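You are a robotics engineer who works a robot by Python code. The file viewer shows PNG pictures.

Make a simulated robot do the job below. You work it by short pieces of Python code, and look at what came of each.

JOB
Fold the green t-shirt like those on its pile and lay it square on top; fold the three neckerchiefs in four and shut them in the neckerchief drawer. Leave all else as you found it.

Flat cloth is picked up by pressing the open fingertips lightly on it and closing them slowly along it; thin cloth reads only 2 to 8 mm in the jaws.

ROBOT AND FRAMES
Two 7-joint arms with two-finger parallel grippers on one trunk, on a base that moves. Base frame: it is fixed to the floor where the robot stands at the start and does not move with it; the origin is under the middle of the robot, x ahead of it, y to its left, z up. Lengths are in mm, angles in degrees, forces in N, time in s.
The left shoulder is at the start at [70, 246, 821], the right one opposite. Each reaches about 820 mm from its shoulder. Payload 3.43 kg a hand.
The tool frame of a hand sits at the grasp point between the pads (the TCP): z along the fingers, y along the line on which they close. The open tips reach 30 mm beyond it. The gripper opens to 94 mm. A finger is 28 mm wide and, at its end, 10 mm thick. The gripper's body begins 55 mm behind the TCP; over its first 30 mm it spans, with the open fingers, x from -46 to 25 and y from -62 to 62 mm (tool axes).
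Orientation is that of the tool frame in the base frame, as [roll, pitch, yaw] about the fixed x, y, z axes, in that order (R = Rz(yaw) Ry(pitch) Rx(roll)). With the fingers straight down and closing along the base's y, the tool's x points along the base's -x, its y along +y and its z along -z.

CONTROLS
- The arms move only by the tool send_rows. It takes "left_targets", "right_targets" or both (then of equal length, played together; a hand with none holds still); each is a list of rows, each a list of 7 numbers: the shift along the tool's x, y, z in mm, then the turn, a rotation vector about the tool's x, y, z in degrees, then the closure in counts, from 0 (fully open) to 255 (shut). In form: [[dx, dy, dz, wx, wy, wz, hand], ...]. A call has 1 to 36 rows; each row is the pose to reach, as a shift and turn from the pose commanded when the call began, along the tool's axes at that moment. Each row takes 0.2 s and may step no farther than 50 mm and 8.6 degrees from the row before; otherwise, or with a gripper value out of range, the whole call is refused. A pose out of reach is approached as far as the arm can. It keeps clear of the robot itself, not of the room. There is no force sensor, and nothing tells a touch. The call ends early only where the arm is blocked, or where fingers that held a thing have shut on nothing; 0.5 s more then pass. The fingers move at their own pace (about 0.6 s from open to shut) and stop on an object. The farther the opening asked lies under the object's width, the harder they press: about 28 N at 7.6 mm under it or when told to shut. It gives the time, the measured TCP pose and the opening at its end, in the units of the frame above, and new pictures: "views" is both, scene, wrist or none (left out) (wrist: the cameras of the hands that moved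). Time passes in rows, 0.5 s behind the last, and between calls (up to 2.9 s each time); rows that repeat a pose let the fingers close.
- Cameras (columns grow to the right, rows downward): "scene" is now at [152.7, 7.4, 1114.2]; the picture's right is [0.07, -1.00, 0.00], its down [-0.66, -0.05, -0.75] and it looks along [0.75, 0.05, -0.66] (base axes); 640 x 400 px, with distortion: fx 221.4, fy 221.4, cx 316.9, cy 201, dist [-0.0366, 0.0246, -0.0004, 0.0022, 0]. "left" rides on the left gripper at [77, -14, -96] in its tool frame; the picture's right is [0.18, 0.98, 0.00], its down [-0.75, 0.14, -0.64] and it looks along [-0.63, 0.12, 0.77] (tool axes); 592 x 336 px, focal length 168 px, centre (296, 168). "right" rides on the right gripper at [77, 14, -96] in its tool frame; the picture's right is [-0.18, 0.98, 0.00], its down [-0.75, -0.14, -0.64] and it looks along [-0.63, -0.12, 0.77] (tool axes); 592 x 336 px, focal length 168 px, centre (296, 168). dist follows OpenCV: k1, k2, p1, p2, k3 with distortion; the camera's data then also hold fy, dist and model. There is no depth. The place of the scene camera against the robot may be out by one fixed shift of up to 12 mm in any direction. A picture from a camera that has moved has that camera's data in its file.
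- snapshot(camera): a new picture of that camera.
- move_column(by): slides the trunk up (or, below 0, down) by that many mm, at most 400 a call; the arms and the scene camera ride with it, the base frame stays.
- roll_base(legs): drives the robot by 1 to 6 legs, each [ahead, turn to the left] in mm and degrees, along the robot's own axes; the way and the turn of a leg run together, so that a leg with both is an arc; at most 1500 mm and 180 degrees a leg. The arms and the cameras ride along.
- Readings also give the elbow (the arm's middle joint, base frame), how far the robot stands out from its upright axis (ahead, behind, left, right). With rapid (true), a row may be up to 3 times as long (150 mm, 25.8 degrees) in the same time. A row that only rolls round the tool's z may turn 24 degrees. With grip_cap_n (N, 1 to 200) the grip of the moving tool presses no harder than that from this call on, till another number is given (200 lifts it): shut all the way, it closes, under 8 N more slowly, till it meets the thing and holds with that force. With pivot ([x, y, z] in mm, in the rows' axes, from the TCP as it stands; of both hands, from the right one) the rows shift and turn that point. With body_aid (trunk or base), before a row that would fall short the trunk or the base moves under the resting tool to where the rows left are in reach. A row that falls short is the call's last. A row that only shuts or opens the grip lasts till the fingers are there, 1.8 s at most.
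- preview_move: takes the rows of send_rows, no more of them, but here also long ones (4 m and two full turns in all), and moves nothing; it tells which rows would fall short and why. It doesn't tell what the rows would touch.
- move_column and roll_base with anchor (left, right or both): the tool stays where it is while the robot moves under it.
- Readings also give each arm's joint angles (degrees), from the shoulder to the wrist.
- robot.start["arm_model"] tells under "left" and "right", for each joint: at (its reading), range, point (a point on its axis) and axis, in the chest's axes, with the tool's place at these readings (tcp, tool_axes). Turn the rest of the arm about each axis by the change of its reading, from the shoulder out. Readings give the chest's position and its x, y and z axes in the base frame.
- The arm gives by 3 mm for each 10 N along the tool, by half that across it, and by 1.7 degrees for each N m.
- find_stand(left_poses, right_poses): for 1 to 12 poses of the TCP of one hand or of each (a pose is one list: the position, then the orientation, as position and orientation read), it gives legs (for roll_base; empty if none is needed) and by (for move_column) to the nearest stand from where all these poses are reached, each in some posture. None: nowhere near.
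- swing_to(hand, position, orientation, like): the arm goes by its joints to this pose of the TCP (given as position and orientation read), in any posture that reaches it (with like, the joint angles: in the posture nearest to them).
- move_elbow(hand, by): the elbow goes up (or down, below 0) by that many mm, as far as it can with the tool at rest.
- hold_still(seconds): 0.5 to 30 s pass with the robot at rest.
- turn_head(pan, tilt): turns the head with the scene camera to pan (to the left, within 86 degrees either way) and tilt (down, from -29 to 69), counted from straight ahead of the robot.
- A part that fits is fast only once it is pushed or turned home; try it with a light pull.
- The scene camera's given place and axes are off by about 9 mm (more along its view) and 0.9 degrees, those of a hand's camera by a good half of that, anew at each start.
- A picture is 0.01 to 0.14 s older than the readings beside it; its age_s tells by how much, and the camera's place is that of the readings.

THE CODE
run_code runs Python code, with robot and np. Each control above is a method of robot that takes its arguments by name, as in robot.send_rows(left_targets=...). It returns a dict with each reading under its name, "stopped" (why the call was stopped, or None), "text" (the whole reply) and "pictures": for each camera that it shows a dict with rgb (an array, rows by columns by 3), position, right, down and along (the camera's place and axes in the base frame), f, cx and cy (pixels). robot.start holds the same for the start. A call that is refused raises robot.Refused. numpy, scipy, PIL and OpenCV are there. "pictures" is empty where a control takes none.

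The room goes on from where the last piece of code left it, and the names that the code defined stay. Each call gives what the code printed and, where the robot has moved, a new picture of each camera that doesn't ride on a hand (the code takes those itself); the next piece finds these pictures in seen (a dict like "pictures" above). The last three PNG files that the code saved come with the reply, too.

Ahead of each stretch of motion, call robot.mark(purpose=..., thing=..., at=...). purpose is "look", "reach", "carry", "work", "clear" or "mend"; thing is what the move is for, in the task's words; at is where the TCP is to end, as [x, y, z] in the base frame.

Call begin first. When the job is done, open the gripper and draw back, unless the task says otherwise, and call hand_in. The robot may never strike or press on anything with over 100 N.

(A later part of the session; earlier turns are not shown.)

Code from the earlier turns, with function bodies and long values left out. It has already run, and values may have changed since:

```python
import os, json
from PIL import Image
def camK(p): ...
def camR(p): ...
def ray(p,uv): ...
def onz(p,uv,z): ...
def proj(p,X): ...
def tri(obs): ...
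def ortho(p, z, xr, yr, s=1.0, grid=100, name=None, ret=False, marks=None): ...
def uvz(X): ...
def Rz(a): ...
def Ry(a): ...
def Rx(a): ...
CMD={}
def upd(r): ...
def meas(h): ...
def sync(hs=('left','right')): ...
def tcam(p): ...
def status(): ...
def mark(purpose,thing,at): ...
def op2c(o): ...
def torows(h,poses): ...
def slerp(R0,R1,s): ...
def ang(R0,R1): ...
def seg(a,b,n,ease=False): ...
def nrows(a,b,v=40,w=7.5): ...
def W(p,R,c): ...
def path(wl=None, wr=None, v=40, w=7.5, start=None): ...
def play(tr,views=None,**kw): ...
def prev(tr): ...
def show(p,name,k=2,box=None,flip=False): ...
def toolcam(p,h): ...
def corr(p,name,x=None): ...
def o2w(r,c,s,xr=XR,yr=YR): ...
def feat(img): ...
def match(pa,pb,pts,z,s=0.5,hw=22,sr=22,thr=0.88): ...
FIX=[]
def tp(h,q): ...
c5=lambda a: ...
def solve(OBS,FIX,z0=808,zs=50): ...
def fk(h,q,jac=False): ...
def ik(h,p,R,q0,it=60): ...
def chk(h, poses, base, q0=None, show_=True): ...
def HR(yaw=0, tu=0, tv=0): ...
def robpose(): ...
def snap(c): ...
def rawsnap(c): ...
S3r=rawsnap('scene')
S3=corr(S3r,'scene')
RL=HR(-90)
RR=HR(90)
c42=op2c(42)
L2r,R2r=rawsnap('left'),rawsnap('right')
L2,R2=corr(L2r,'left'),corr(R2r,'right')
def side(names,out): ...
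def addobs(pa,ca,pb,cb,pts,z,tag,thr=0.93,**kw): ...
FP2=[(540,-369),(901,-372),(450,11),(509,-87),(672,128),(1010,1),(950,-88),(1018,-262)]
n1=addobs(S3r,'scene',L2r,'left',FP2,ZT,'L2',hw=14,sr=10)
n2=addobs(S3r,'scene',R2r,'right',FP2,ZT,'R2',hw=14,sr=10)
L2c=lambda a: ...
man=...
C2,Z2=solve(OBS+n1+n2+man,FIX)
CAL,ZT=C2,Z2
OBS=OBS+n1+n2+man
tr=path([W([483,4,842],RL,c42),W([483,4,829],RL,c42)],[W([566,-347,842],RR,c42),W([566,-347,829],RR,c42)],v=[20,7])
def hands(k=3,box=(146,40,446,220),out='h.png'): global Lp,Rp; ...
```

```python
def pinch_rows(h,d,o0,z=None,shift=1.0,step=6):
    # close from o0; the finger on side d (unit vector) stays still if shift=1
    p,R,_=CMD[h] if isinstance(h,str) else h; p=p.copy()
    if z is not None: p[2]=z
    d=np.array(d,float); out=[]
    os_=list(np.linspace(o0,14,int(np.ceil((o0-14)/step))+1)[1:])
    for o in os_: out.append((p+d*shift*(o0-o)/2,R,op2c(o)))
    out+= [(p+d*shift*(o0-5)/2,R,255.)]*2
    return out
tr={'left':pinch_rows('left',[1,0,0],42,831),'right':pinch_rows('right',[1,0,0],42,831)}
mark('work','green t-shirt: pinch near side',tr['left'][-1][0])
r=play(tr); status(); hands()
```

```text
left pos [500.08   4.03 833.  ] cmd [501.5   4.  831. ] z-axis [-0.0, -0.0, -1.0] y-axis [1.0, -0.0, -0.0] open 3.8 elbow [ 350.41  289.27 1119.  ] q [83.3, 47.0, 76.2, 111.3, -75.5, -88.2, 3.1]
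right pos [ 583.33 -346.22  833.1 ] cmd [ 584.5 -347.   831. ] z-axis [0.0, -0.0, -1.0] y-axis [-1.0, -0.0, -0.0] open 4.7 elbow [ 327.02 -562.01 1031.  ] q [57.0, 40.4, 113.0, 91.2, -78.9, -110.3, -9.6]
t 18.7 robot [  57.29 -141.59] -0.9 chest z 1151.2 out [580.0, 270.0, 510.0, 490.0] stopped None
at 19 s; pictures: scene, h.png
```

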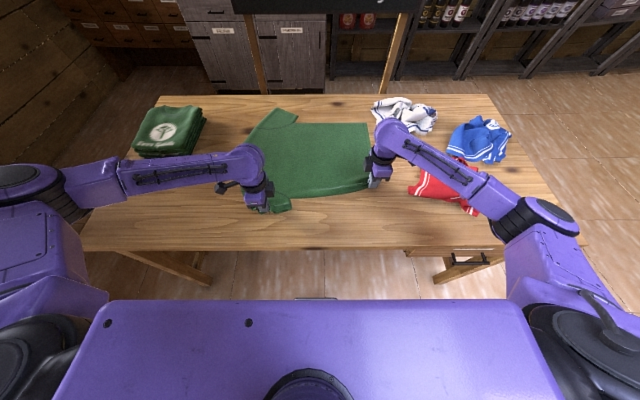

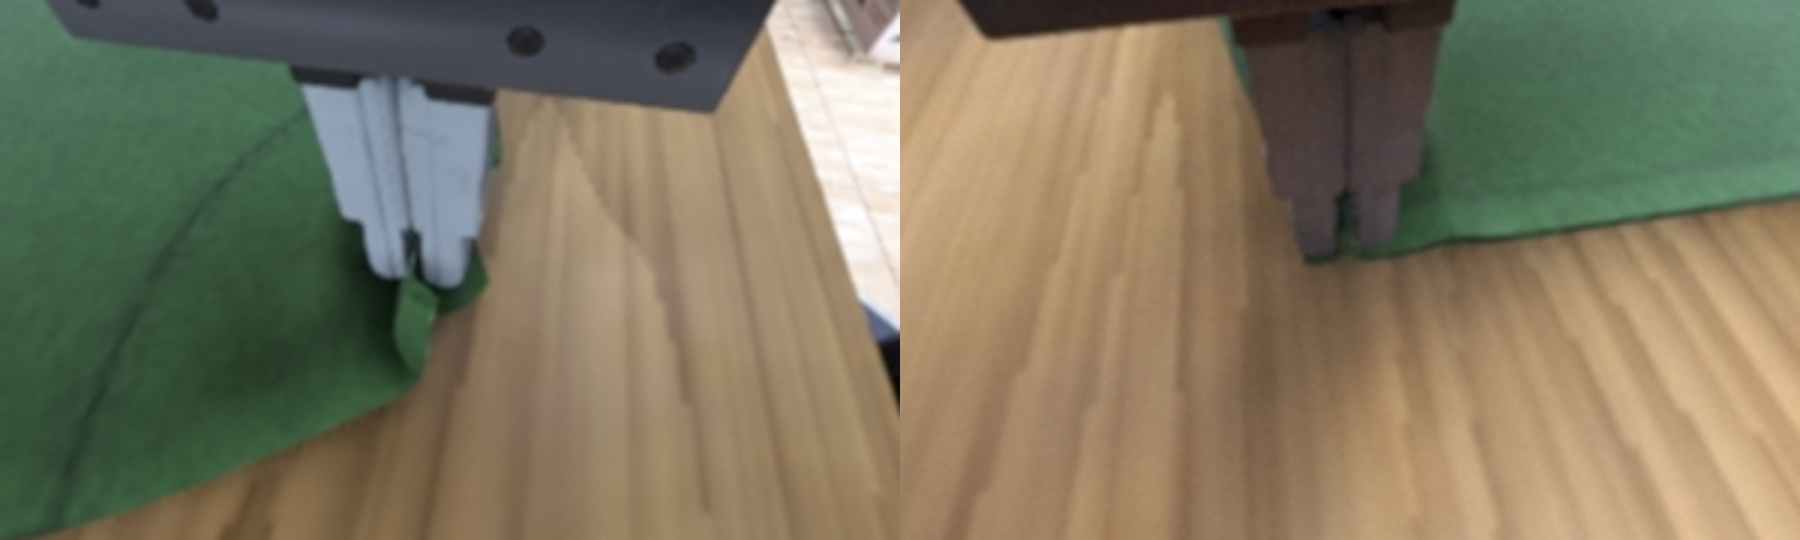

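```python
tr=path([W([485,4,845],RL,255),W([350,4,848],RL,255),W([336,4,848],RL,255)],[W([568,-347,842],RR,255),W([433,-347,843],RR,255),W([419,-347,843],RR,255)],v=[12,22,14])
print(prev(tr))
mark('work','green t-shirt: draw it nearer',tr['left'][-1][0])
r=play(tr); status(); hands(1.5,None)
Sp=snap('scene'); ortho(Sp,ZT,(250,1000),(-500,300),1.3,name='o.png',grid=50)
```

```text
every row is in reach
left pos [336.76   3.84 847.7 ] cmd [336.   4. 848.] z-axis [-0.0, -0.0, -1.0] y-axis [1.0, -0.0, -0.0] open 3.8 elbow [ 310.7   328.34 1123.  ] q [84.3, 57.9, 68.3, 144.0, -86.3, -92.1, 27.7]
right pos [ 418.67 -346.48  842.8 ] cmd [ 419. -347.  843.] z-axis [0.0, -0.0, -1.0] y-axis [-1.0, 0.0, -0.0] open 4.6 elbow [ 248.11 -635.66 1052.  ] q [48.6, 61.6, 110.2, 129.9, -80.8, -108.0, 8.8]
t 24.0 robot [  57.29 -141.59] -0.9 chest z 1151.4 out [420.0, 270.0, 550.0, 560.0] stopped None
at 24 s; pictures: scene, h.png, o.png
```

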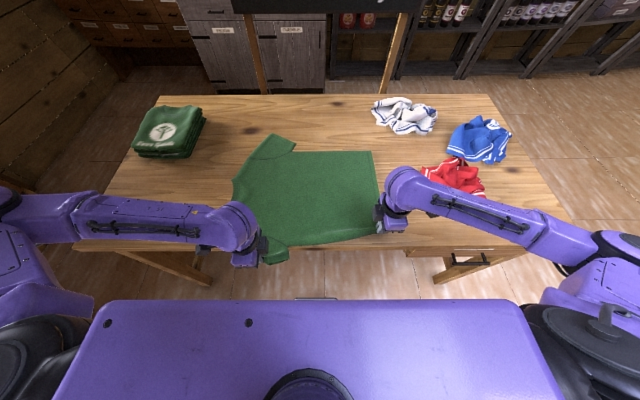

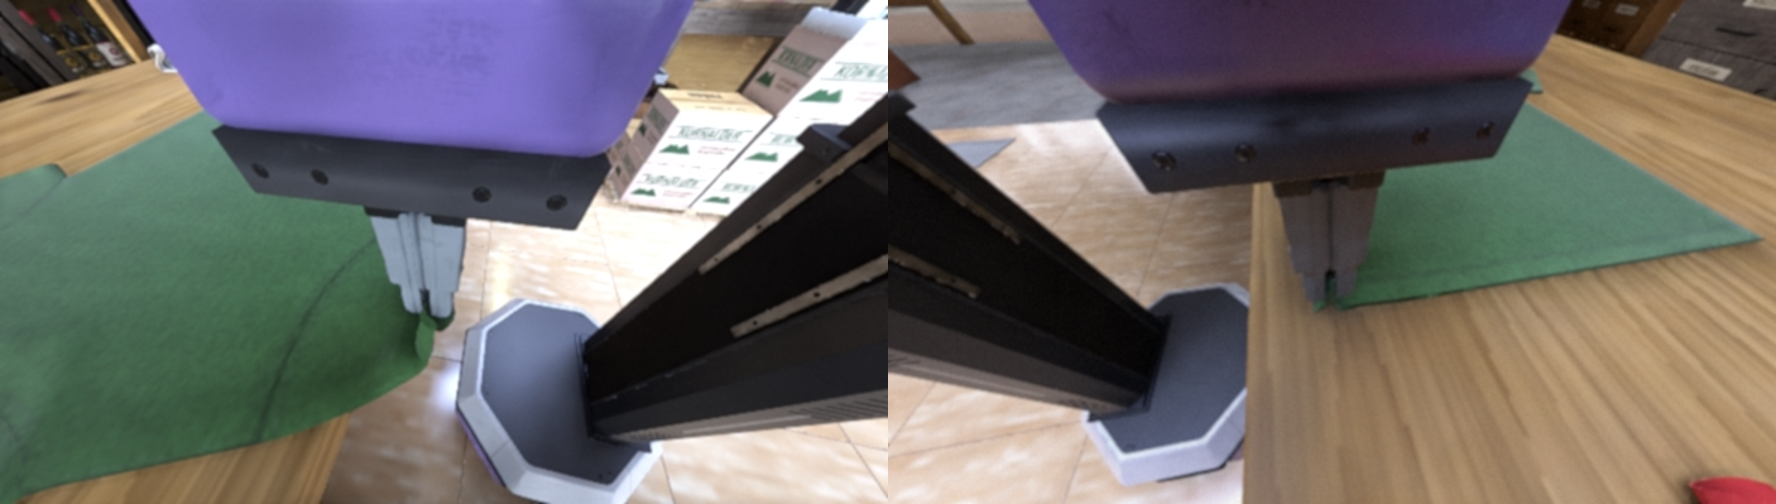

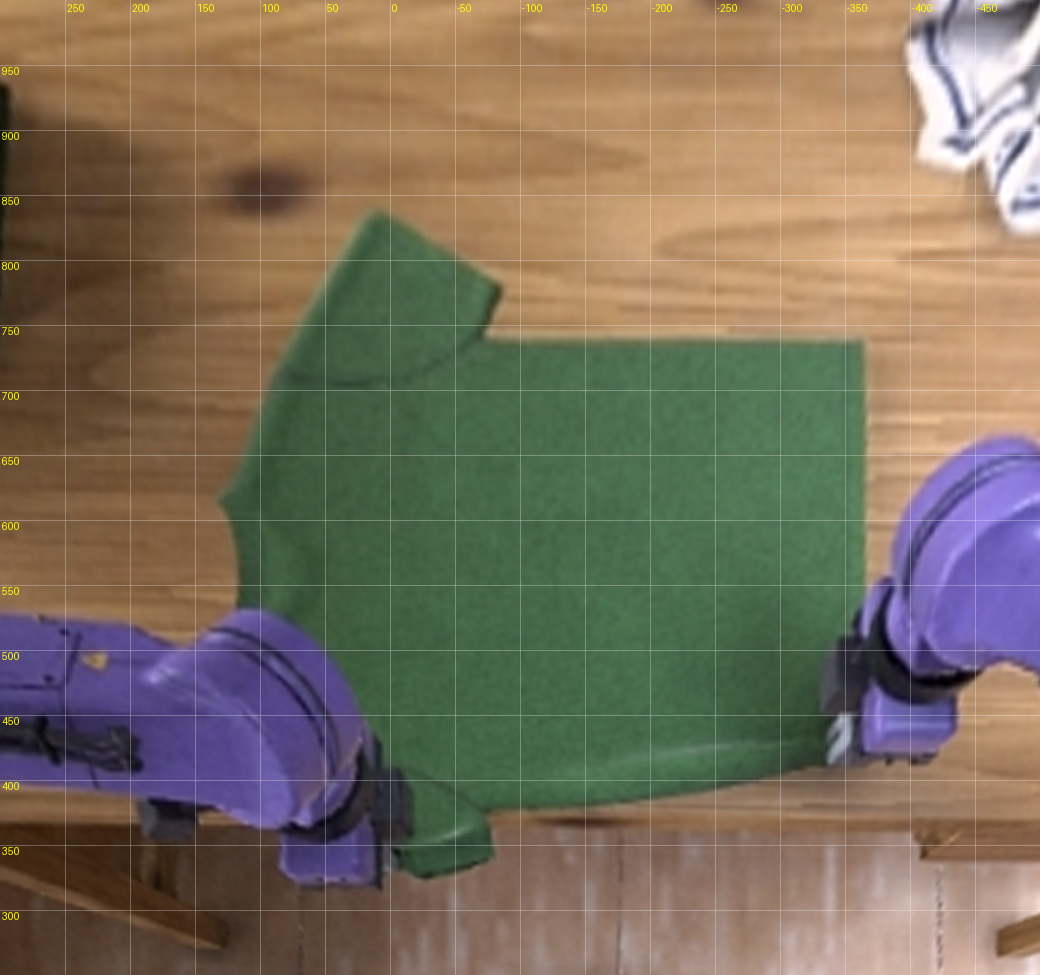

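```python
def TIP(t,R,c): return (np.array(t,float)-30*R[:,2],R,float(c))
def tip(h):
    p,R,_=CMD[h]; return p+30*R[:,2]
def arc(t0,t1,H,Rf,n,c=255,bulge=1.0):
    t0=np.array(t0,float);t1=np.array(t1,float); out=[]
    for i in range(1,n+1):
        s=i/n; ph=np.pi*s; k=(1-np.cos(ph))/2; k=bulge*k+(1-bulge)*s
        t=t0+(t1-t0)*k; t[2]+=H*np.sin(ph)
        out.append(TIP(t,Rf(s),c))
    return out
N=16
tr={'left':arc(tip('left'),[586,4,824],100,lambda s:HR(-90,-32*s),N),'right':arc(tip('right'),[503,-347,822],28,lambda s:HR(90,-45*s),N)}
print(prev(tr))
mark('work','green t-shirt: fold near side in',tr['left'][-1][0])
r=play(tr); status(); hands(1.5,None)
Sp=snap('scene'); ortho(Sp,ZT,(250,1000),(-500,300),1.3,name='o.png',grid=50)
```

```text
every row is in reach
left pos [601.41   4.35 849.8 ] cmd [601.9    4.   849.44] z-axis [-0.53, -0.0, -0.85] y-axis [0.85, 0.0, -0.53] open 3.7 elbow [ 414.68  151.19 1104.  ] q [81.6, 16.6, 77.4, 47.6, -24.7, -125.8, -14.2]
right pos [ 523.99 -347.02  843.2 ] cmd [ 524.21 -347.    843.21] z-axis [-0.7, 0.0, -0.71] y-axis [-0.71, 0.0, 0.7] open 4.6 elbow [ 378.78 -508.19 1073.  ] q [73.2, 28.4, 87.8, 63.0, -15.5, -144.6, 4.0]
t 27.8 robot [  57.29 -141.59] -0.9 chest z 1152.0 out [700.0, 270.0, 370.0, 430.0] stopped None
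at 28 s; pictures: scene, h.png, o.png
```

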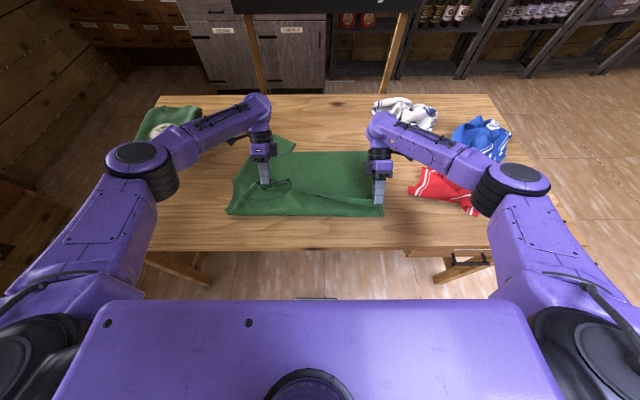

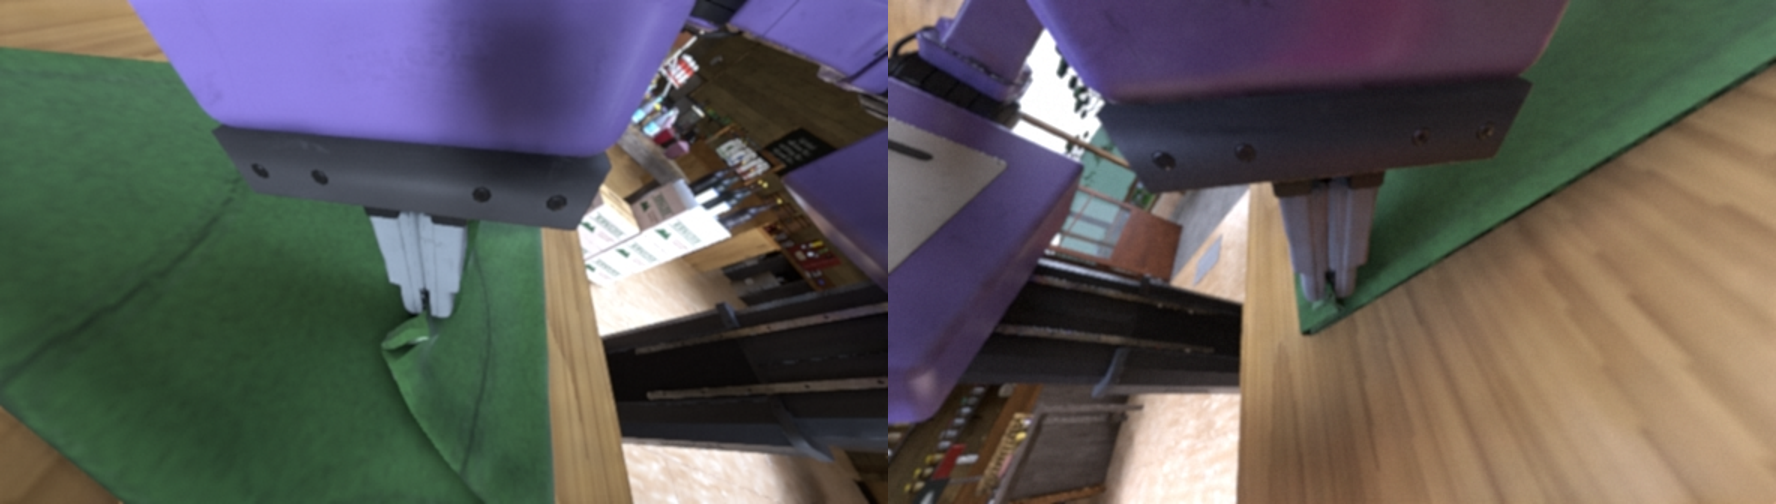

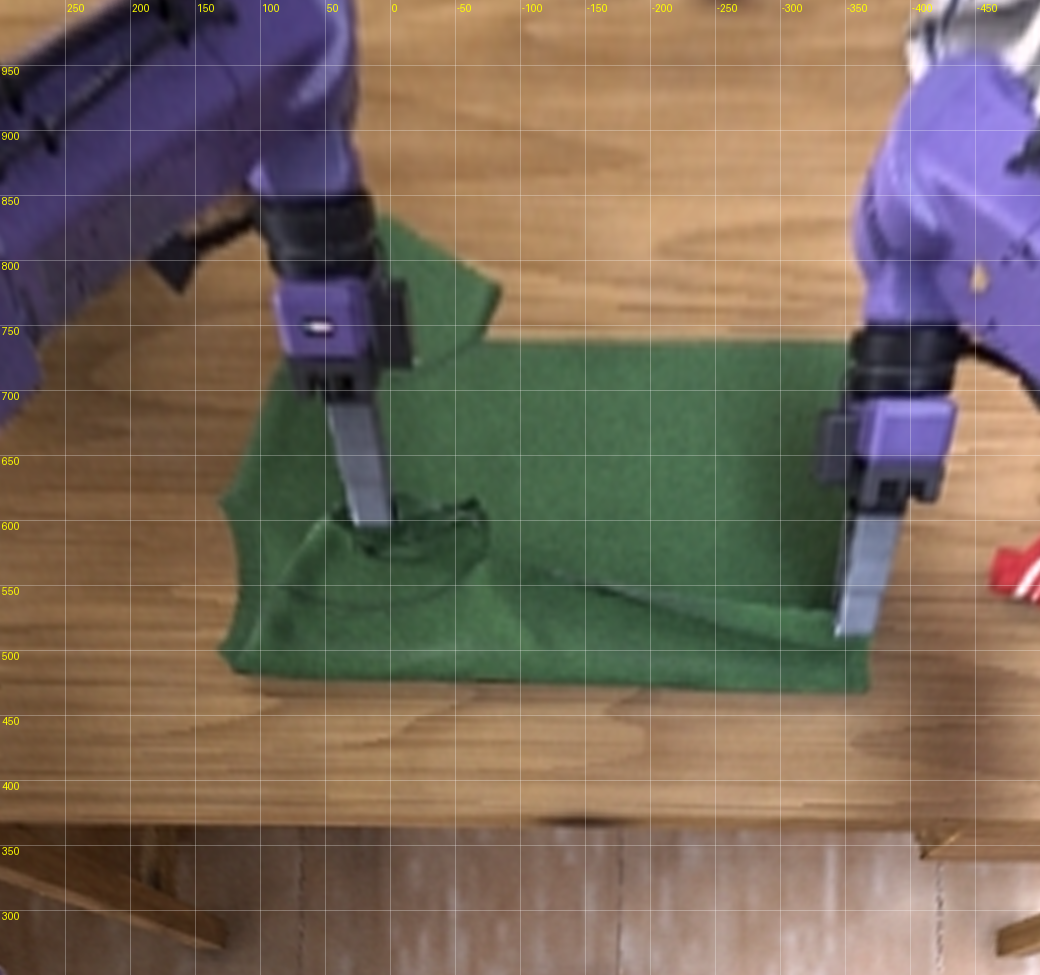

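```python
show(Sp,'a.png',7,(215,125,405,230))
hands(3,(146,10,446,200))
ortho(Lp,ZT+5,(400,750),(-100,200),2.5,name='o.png',grid=50)
```

```text
at 28 s; pictures: a.png, h.png, o.png
```

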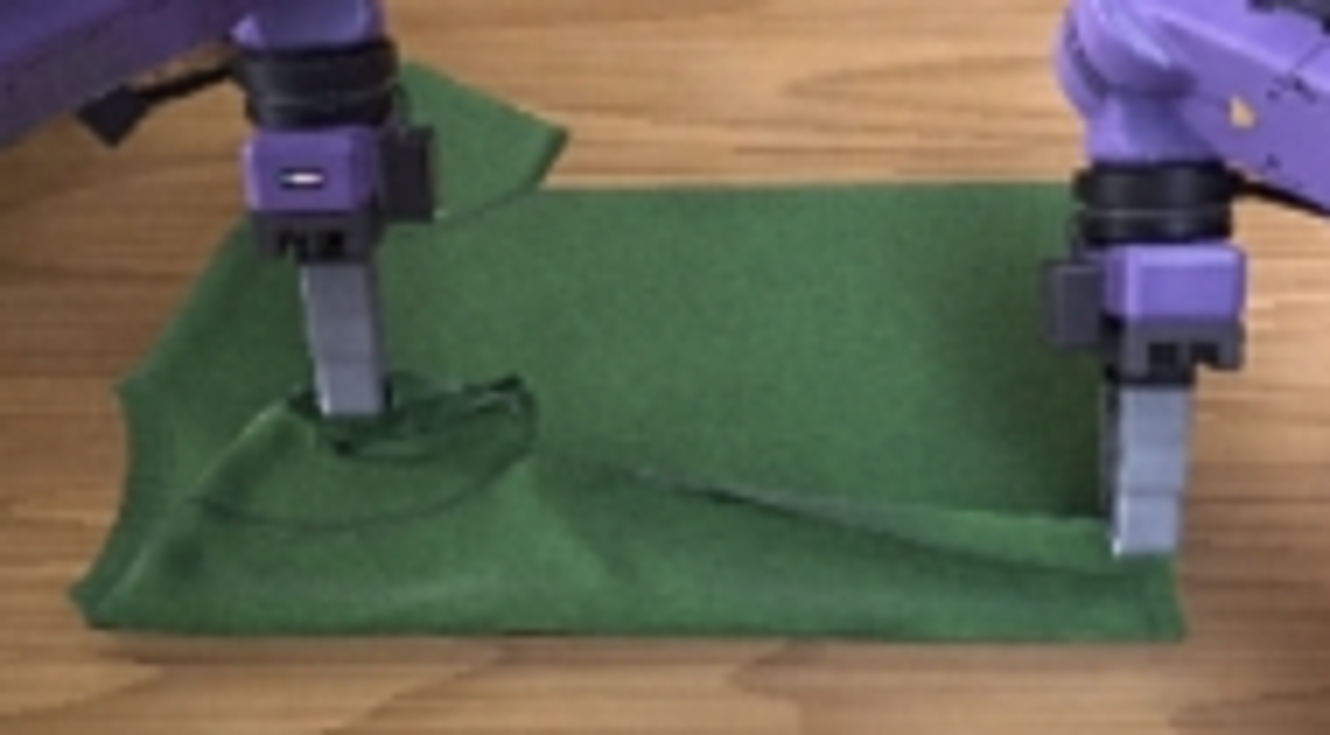

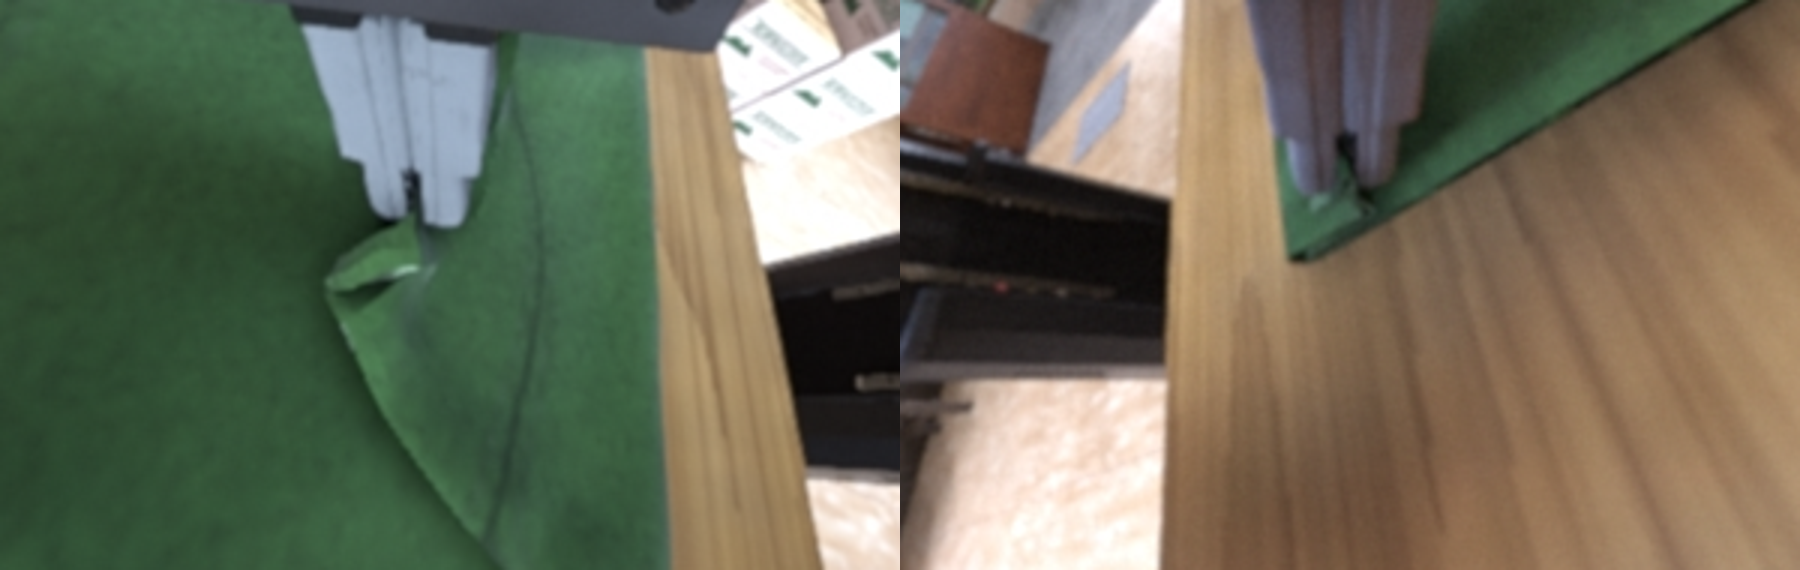

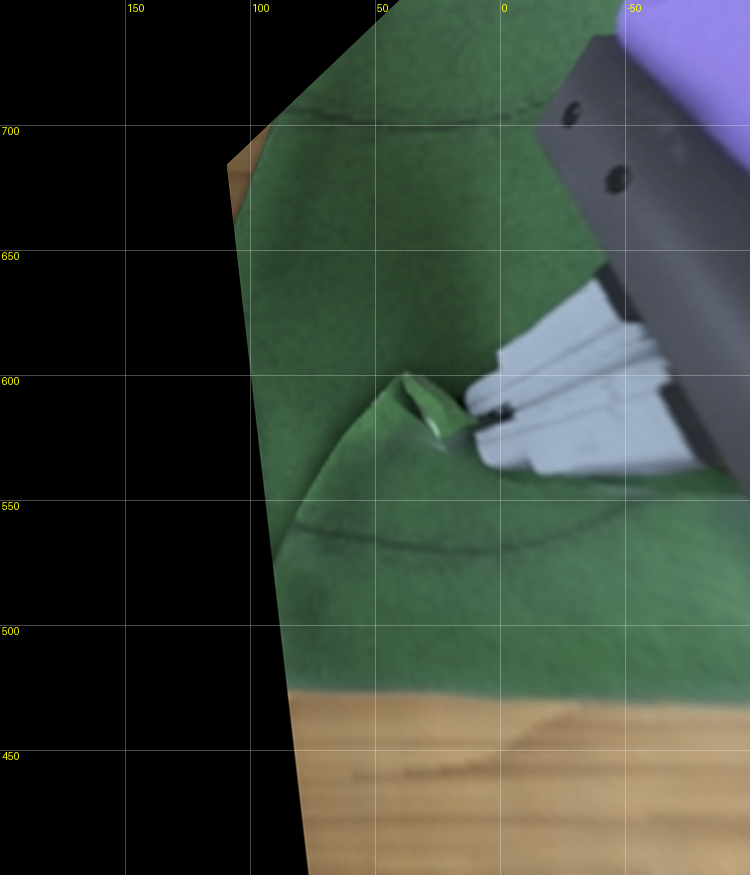

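```python
tr=path([TIP([569,4,820],HR(-90,-38),255)],[TIP([502,-347,818],HR(90,-48),255)],v=7)
mark('work','green t-shirt: fold near side in',tr['left'][-1][0])
r=play(tr); status(); hands(3,(146,10,446,200))
Sp=snap('scene'); ortho(Sp,ZT+4,(400,900),(-450,200),1.8,name='o.png',grid=50)
```

```text
left pos [587.68   4.1  843.8 ] cmd [587.47   4.   843.64] z-axis [-0.62, -0.0, -0.79] y-axis [0.79, 0.0, -0.62] open 3.7 elbow [ 415.28  140.02 1095.  ] q [80.3, 14.4, 75.8, 43.5, -16.8, -132.6, -11.4]
right pos [ 524.54 -347.26  837.9 ] cmd [ 524.29 -347.    838.07] z-axis [-0.74, 0.0, -0.67] y-axis [-0.67, -0.0, 0.74] open 4.6 elbow [ 386.99 -494.31 1082.  ] q [76.6, 25.5, 79.2, 58.2, -9.8, -143.0, -0.5]
t 29.2 robot [  57.29 -141.59] -0.9 chest z 1151.1 out [700.0, 270.0, 360.0, 420.0] stopped None
at 29 s; pictures: scene, h.png, o.png
```

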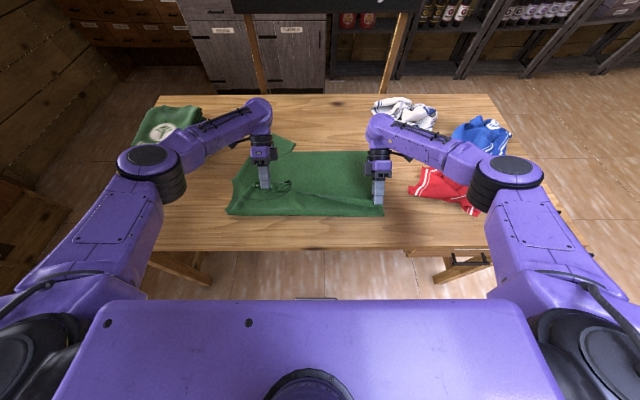

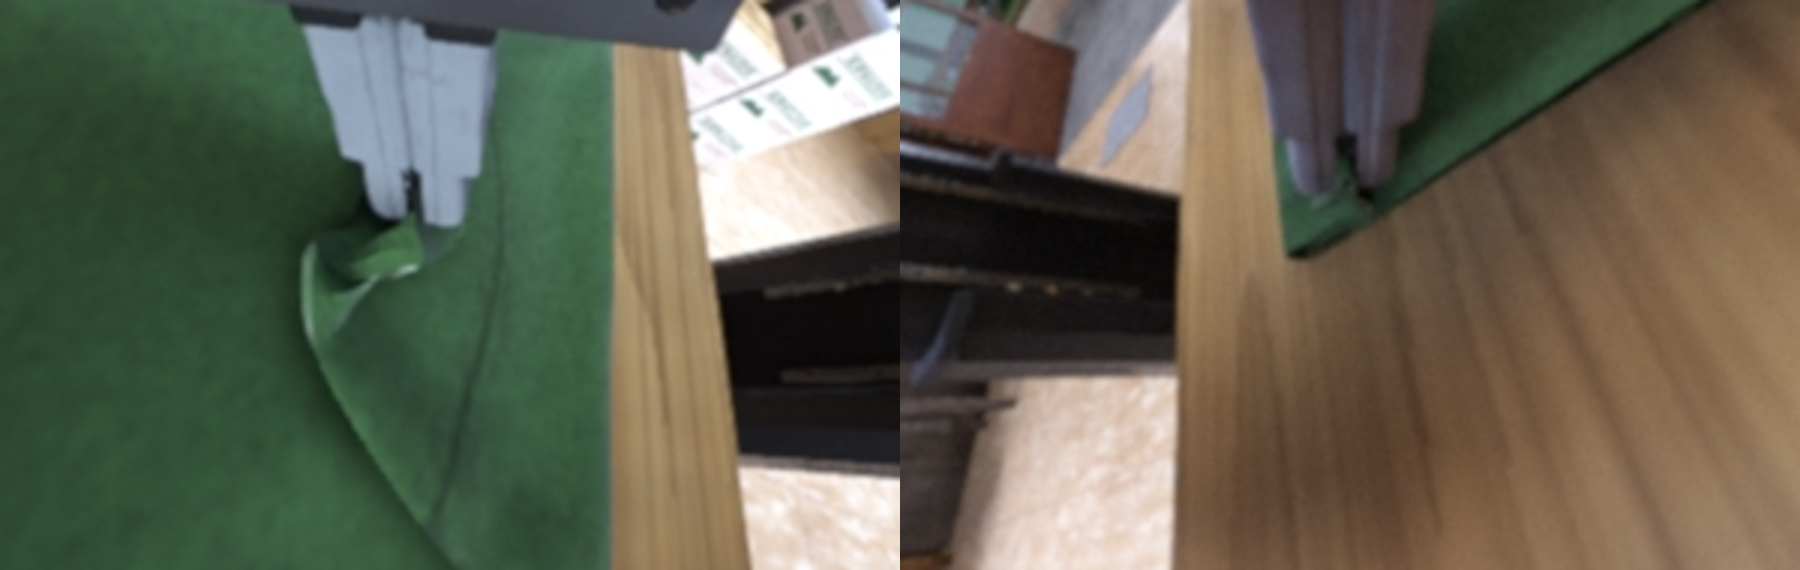

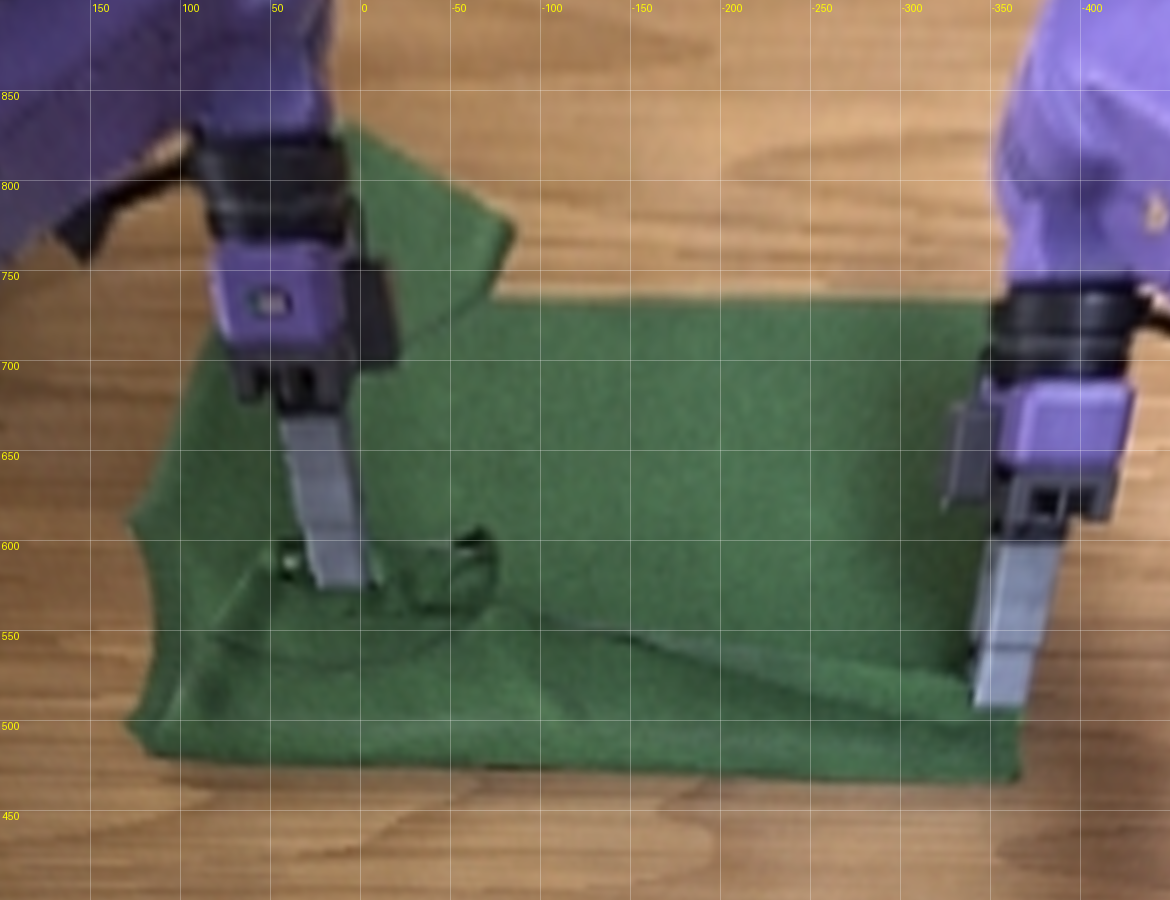

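```python
c24=op2c(24)
tr=path([TIP([590,4,820],HR(-90,-25),255),TIP([598,4,818],HR(-90,-18),c24),TIP([650,4,817],HR(-90,-10),c24),TIP([660,4,900],HR(-90,0),c42)],
        [TIP([503,-347,817],HR(90,-35),255),TIP([512,-347,817],HR(90,-25),c24),TIP([565,-347,814],HR(90,-10),c24),TIP([580,-347,900],HR(90,0),c42)],v=[-2,-3,14,30])
print(prev(tr))
mark('clear','green t-shirt: let go of near side',tr['left'][-1][0])
r=play(tr); status(); hands(1.5,None)
Sp=snap('scene'); ortho(Sp,ZT+4,(400,900),(-450,200),1.8,name='o.png',grid=50)
```

```text
every row is in reach
left pos [660.42   3.88 929.6 ] cmd [660.   4. 930.] z-axis [-0.0, -0.01, -1.0] y-axis [1.0, -0.0, -0.0] open 41.6 elbow [ 400.17  213.11 1159.  ] q [92.3, 29.5, 80.7, 72.7, -54.7, -99.6, -15.7]
right pos [ 580.05 -346.97  930.1 ] cmd [ 580. -347.  930.] z-axis [-0.0, -0.0, -1.0] y-axis [-1.0, -0.0, 0.0] open 42.0 elbow [ 340.18 -581.91 1111.  ] q [77.7, 45.6, 100.2, 96.9, -61.3, -112.9, -3.5]
t 32.5 robot [  57.29 -141.59] -0.9 chest z 1152.9 out [660.0, 270.0, 440.0, 500.0] stopped None
at 32 s; pictures: scene, h.png, o.png
```

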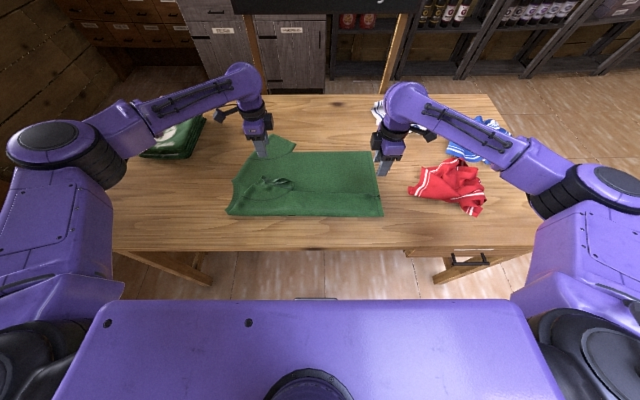

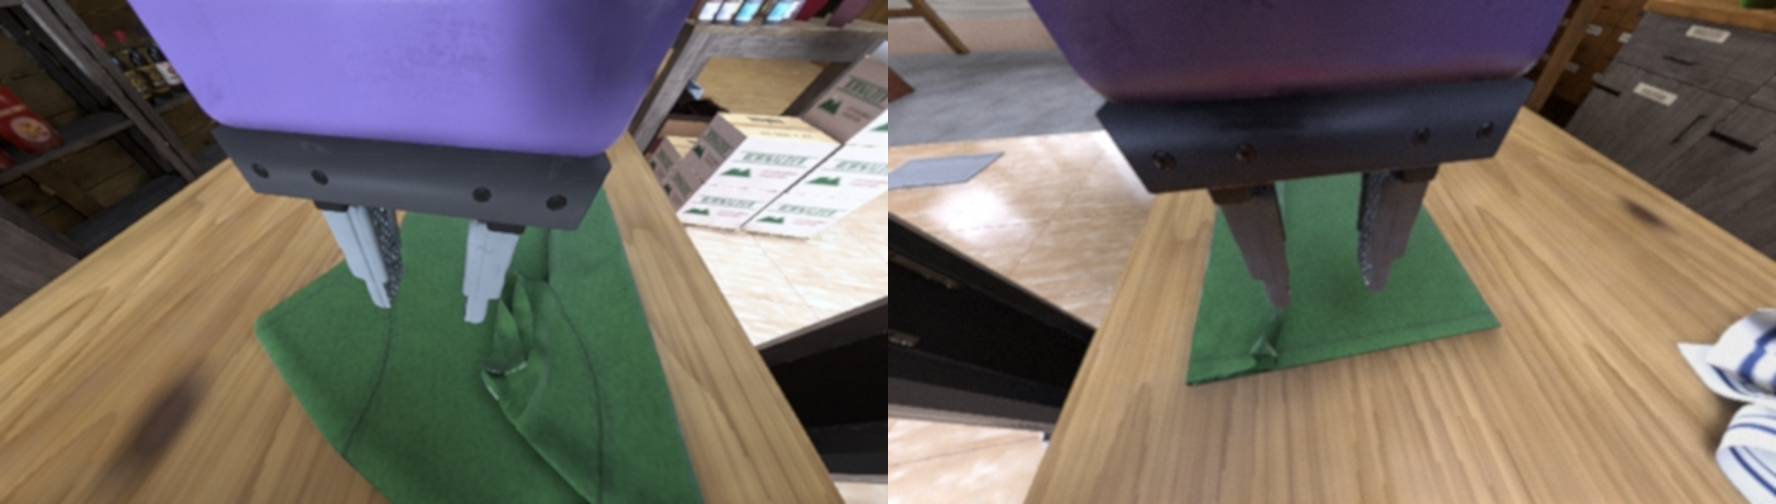

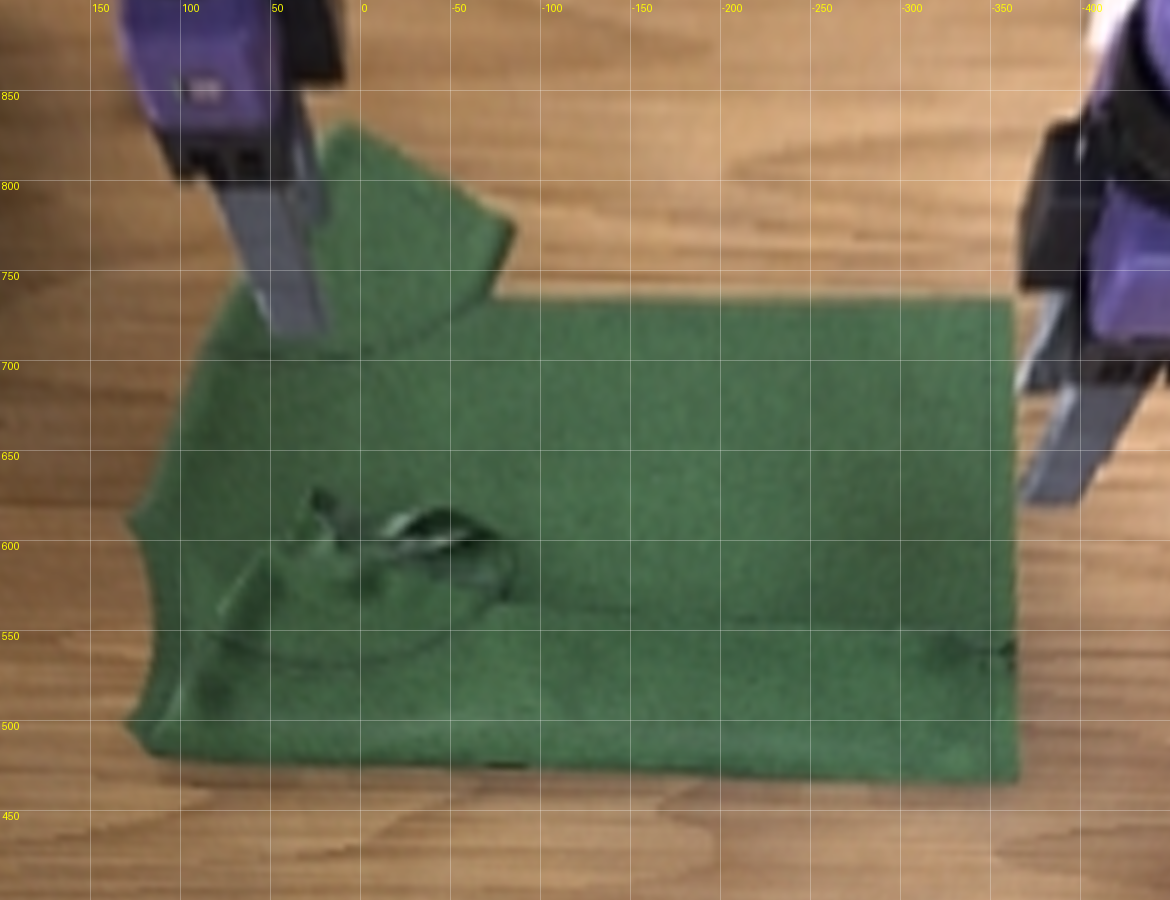

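```python
show(Lp,'t1.png',6,(180,30,320,180),True); show(Rp,'t2.png',6,(280,50,420,200),True); side(['t1.png','t2.png'],'h.png')
show(Sp,'a.png',12,(235,160,315,215))
```

```text
at 32 s; pictures: h.png, a.png
```

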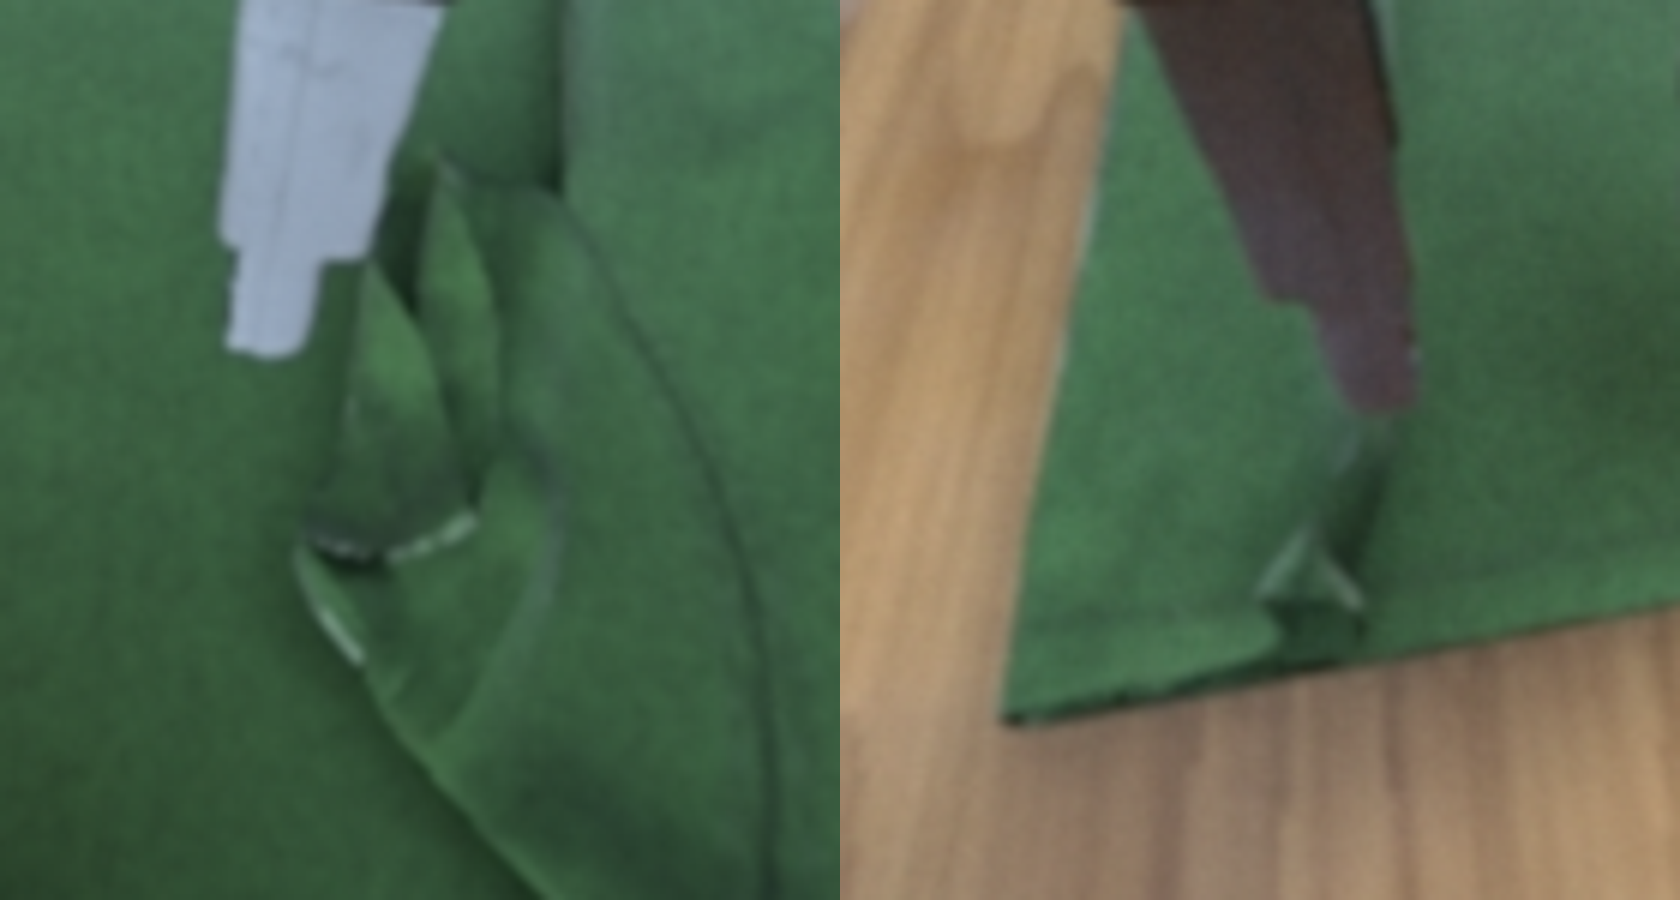

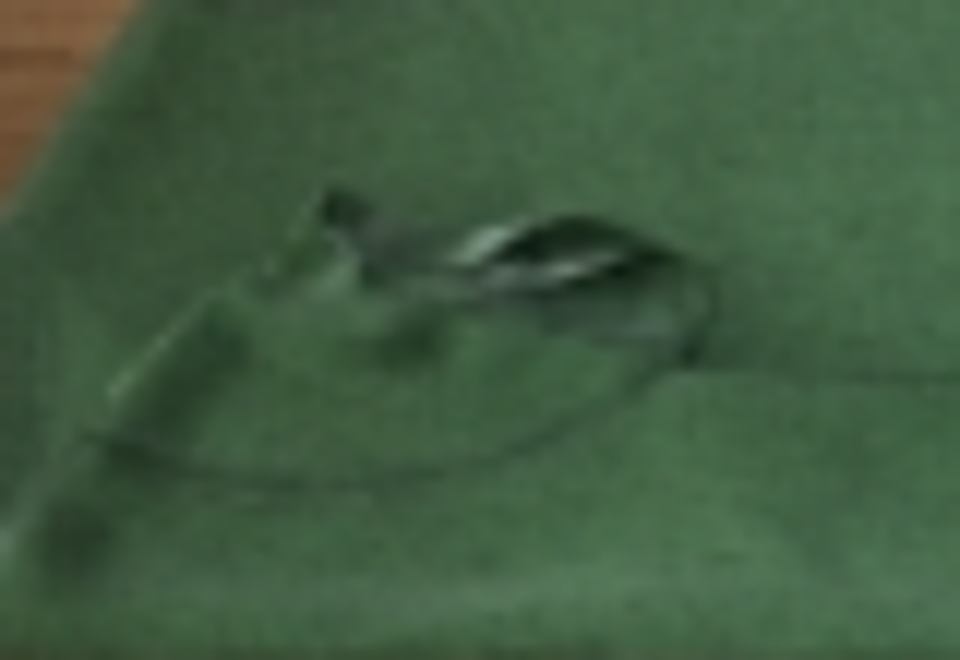

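```python
fl=lambda a,box,k:(box[2]-a[0]/k-.5,box[3]-a[1]/k-.5)
up=lambda a,box,k:(box[0]+a[0]/k-.5,box[1]+a[1]/k-.5)
b1=(180,30,320,180);b2=(235,160,315,215)
print(tri([(Lp,fl((475,520),b1,6)),(Sp,up((370,280),b2,12))]))
print(tri([(Lp,fl((300,550),b1,6)),(Sp,up((335,195),b2,12))]))
print(tri([(Lp,fl((440,160),b1,6)),(Sp,up((675,262),b2,12))]))
print(tri([(Lp,fl((565,200),b1,6)),(Sp,up((685,362),b2,12))]))
for z in(810,820,830): print(z,onz(Lp,fl((370,265),b1,6),z),onz(Sp,up((560,218),b2,12),z),onz(Lp,fl((495,330),b1,6),z))
```

```text
(array([586.88,   7.04, 820.66]), [array([0.1, 0.3]), array([-0.1,  0.1])])
(array([619.37,  19.52, 817.55]), [array([-0.5, -1. ]), array([ 0.3, -0.2])])
(array([592.65, -77.88, 820.96]), [array([-0.6, -0.9]), array([ 0.3, -0.4])])
(array([561.66, -79.13, 814.25]), [array([0.5, 0.8]), array([-0.3,  0.3])])
810 [608.12 -52.49 810.  ] [614.74 -42.18 810.  ] [578.46 -40.61 810.  ]
820 [609.56 -46.55 820.  ] [607.41 -44.04 820.  ] [581.24 -35.2  820.  ]
830 [611.  -40.6 830. ] [600.08 -45.91 830.  ] [584.02 -29.79 830.  ]
at 32 s; pictures: none, as the robot has not moved
```

```python
mark('reach','green t-shirt far sleeve and hem corner',[790,2,930])
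r=upd(robot.roll_base(legs=[[130,0]])); sync(); status()
hands(1.5,None)
Sp=snap('scene'); 
ortho(Lp,ZT+2,(620,920),(-150,150),2,name='t1.png',grid=50);ortho(Rp,ZT+1,(560,860),(-500,-200),2,name='t2.png',grid=50); side(['t1.png','t2.png'],'o2.png')
ortho(Sp,ZT+2,(400,900),(-450,200),1.8,name='o.png',grid=50)
```

```text
left pos [791.22   1.75 930.1 ] cmd [791.22   1.75 930.1 ] z-axis [-0.0, -0.01, -1.0] y-axis [1.0, -0.0, -0.0] open 41.6 elbow [ 531.95  210.22 1159.  ] q [92.3, 29.4, 80.7, 72.7, -54.7, -99.6, -15.7]
right pos [ 710.9  -349.24  930.6 ] cmd [ 710.9  -349.24  930.6 ] z-axis [-0.0, -0.0, -1.0] y-axis [-1.0, -0.0, 0.0] open 42.0 elbow [ 472.4  -583.79 1111.  ] q [77.7, 45.6, 100.2, 96.9, -61.2, -113.0, -3.5]
t 34.5 robot [ 188.75 -149.24] -0.9 chest z 1152.9 out [660.0, 270.0, 440.0, 500.0] stopped None
at 34 s; pictures: scene, h.png, o2.png, o.png
```

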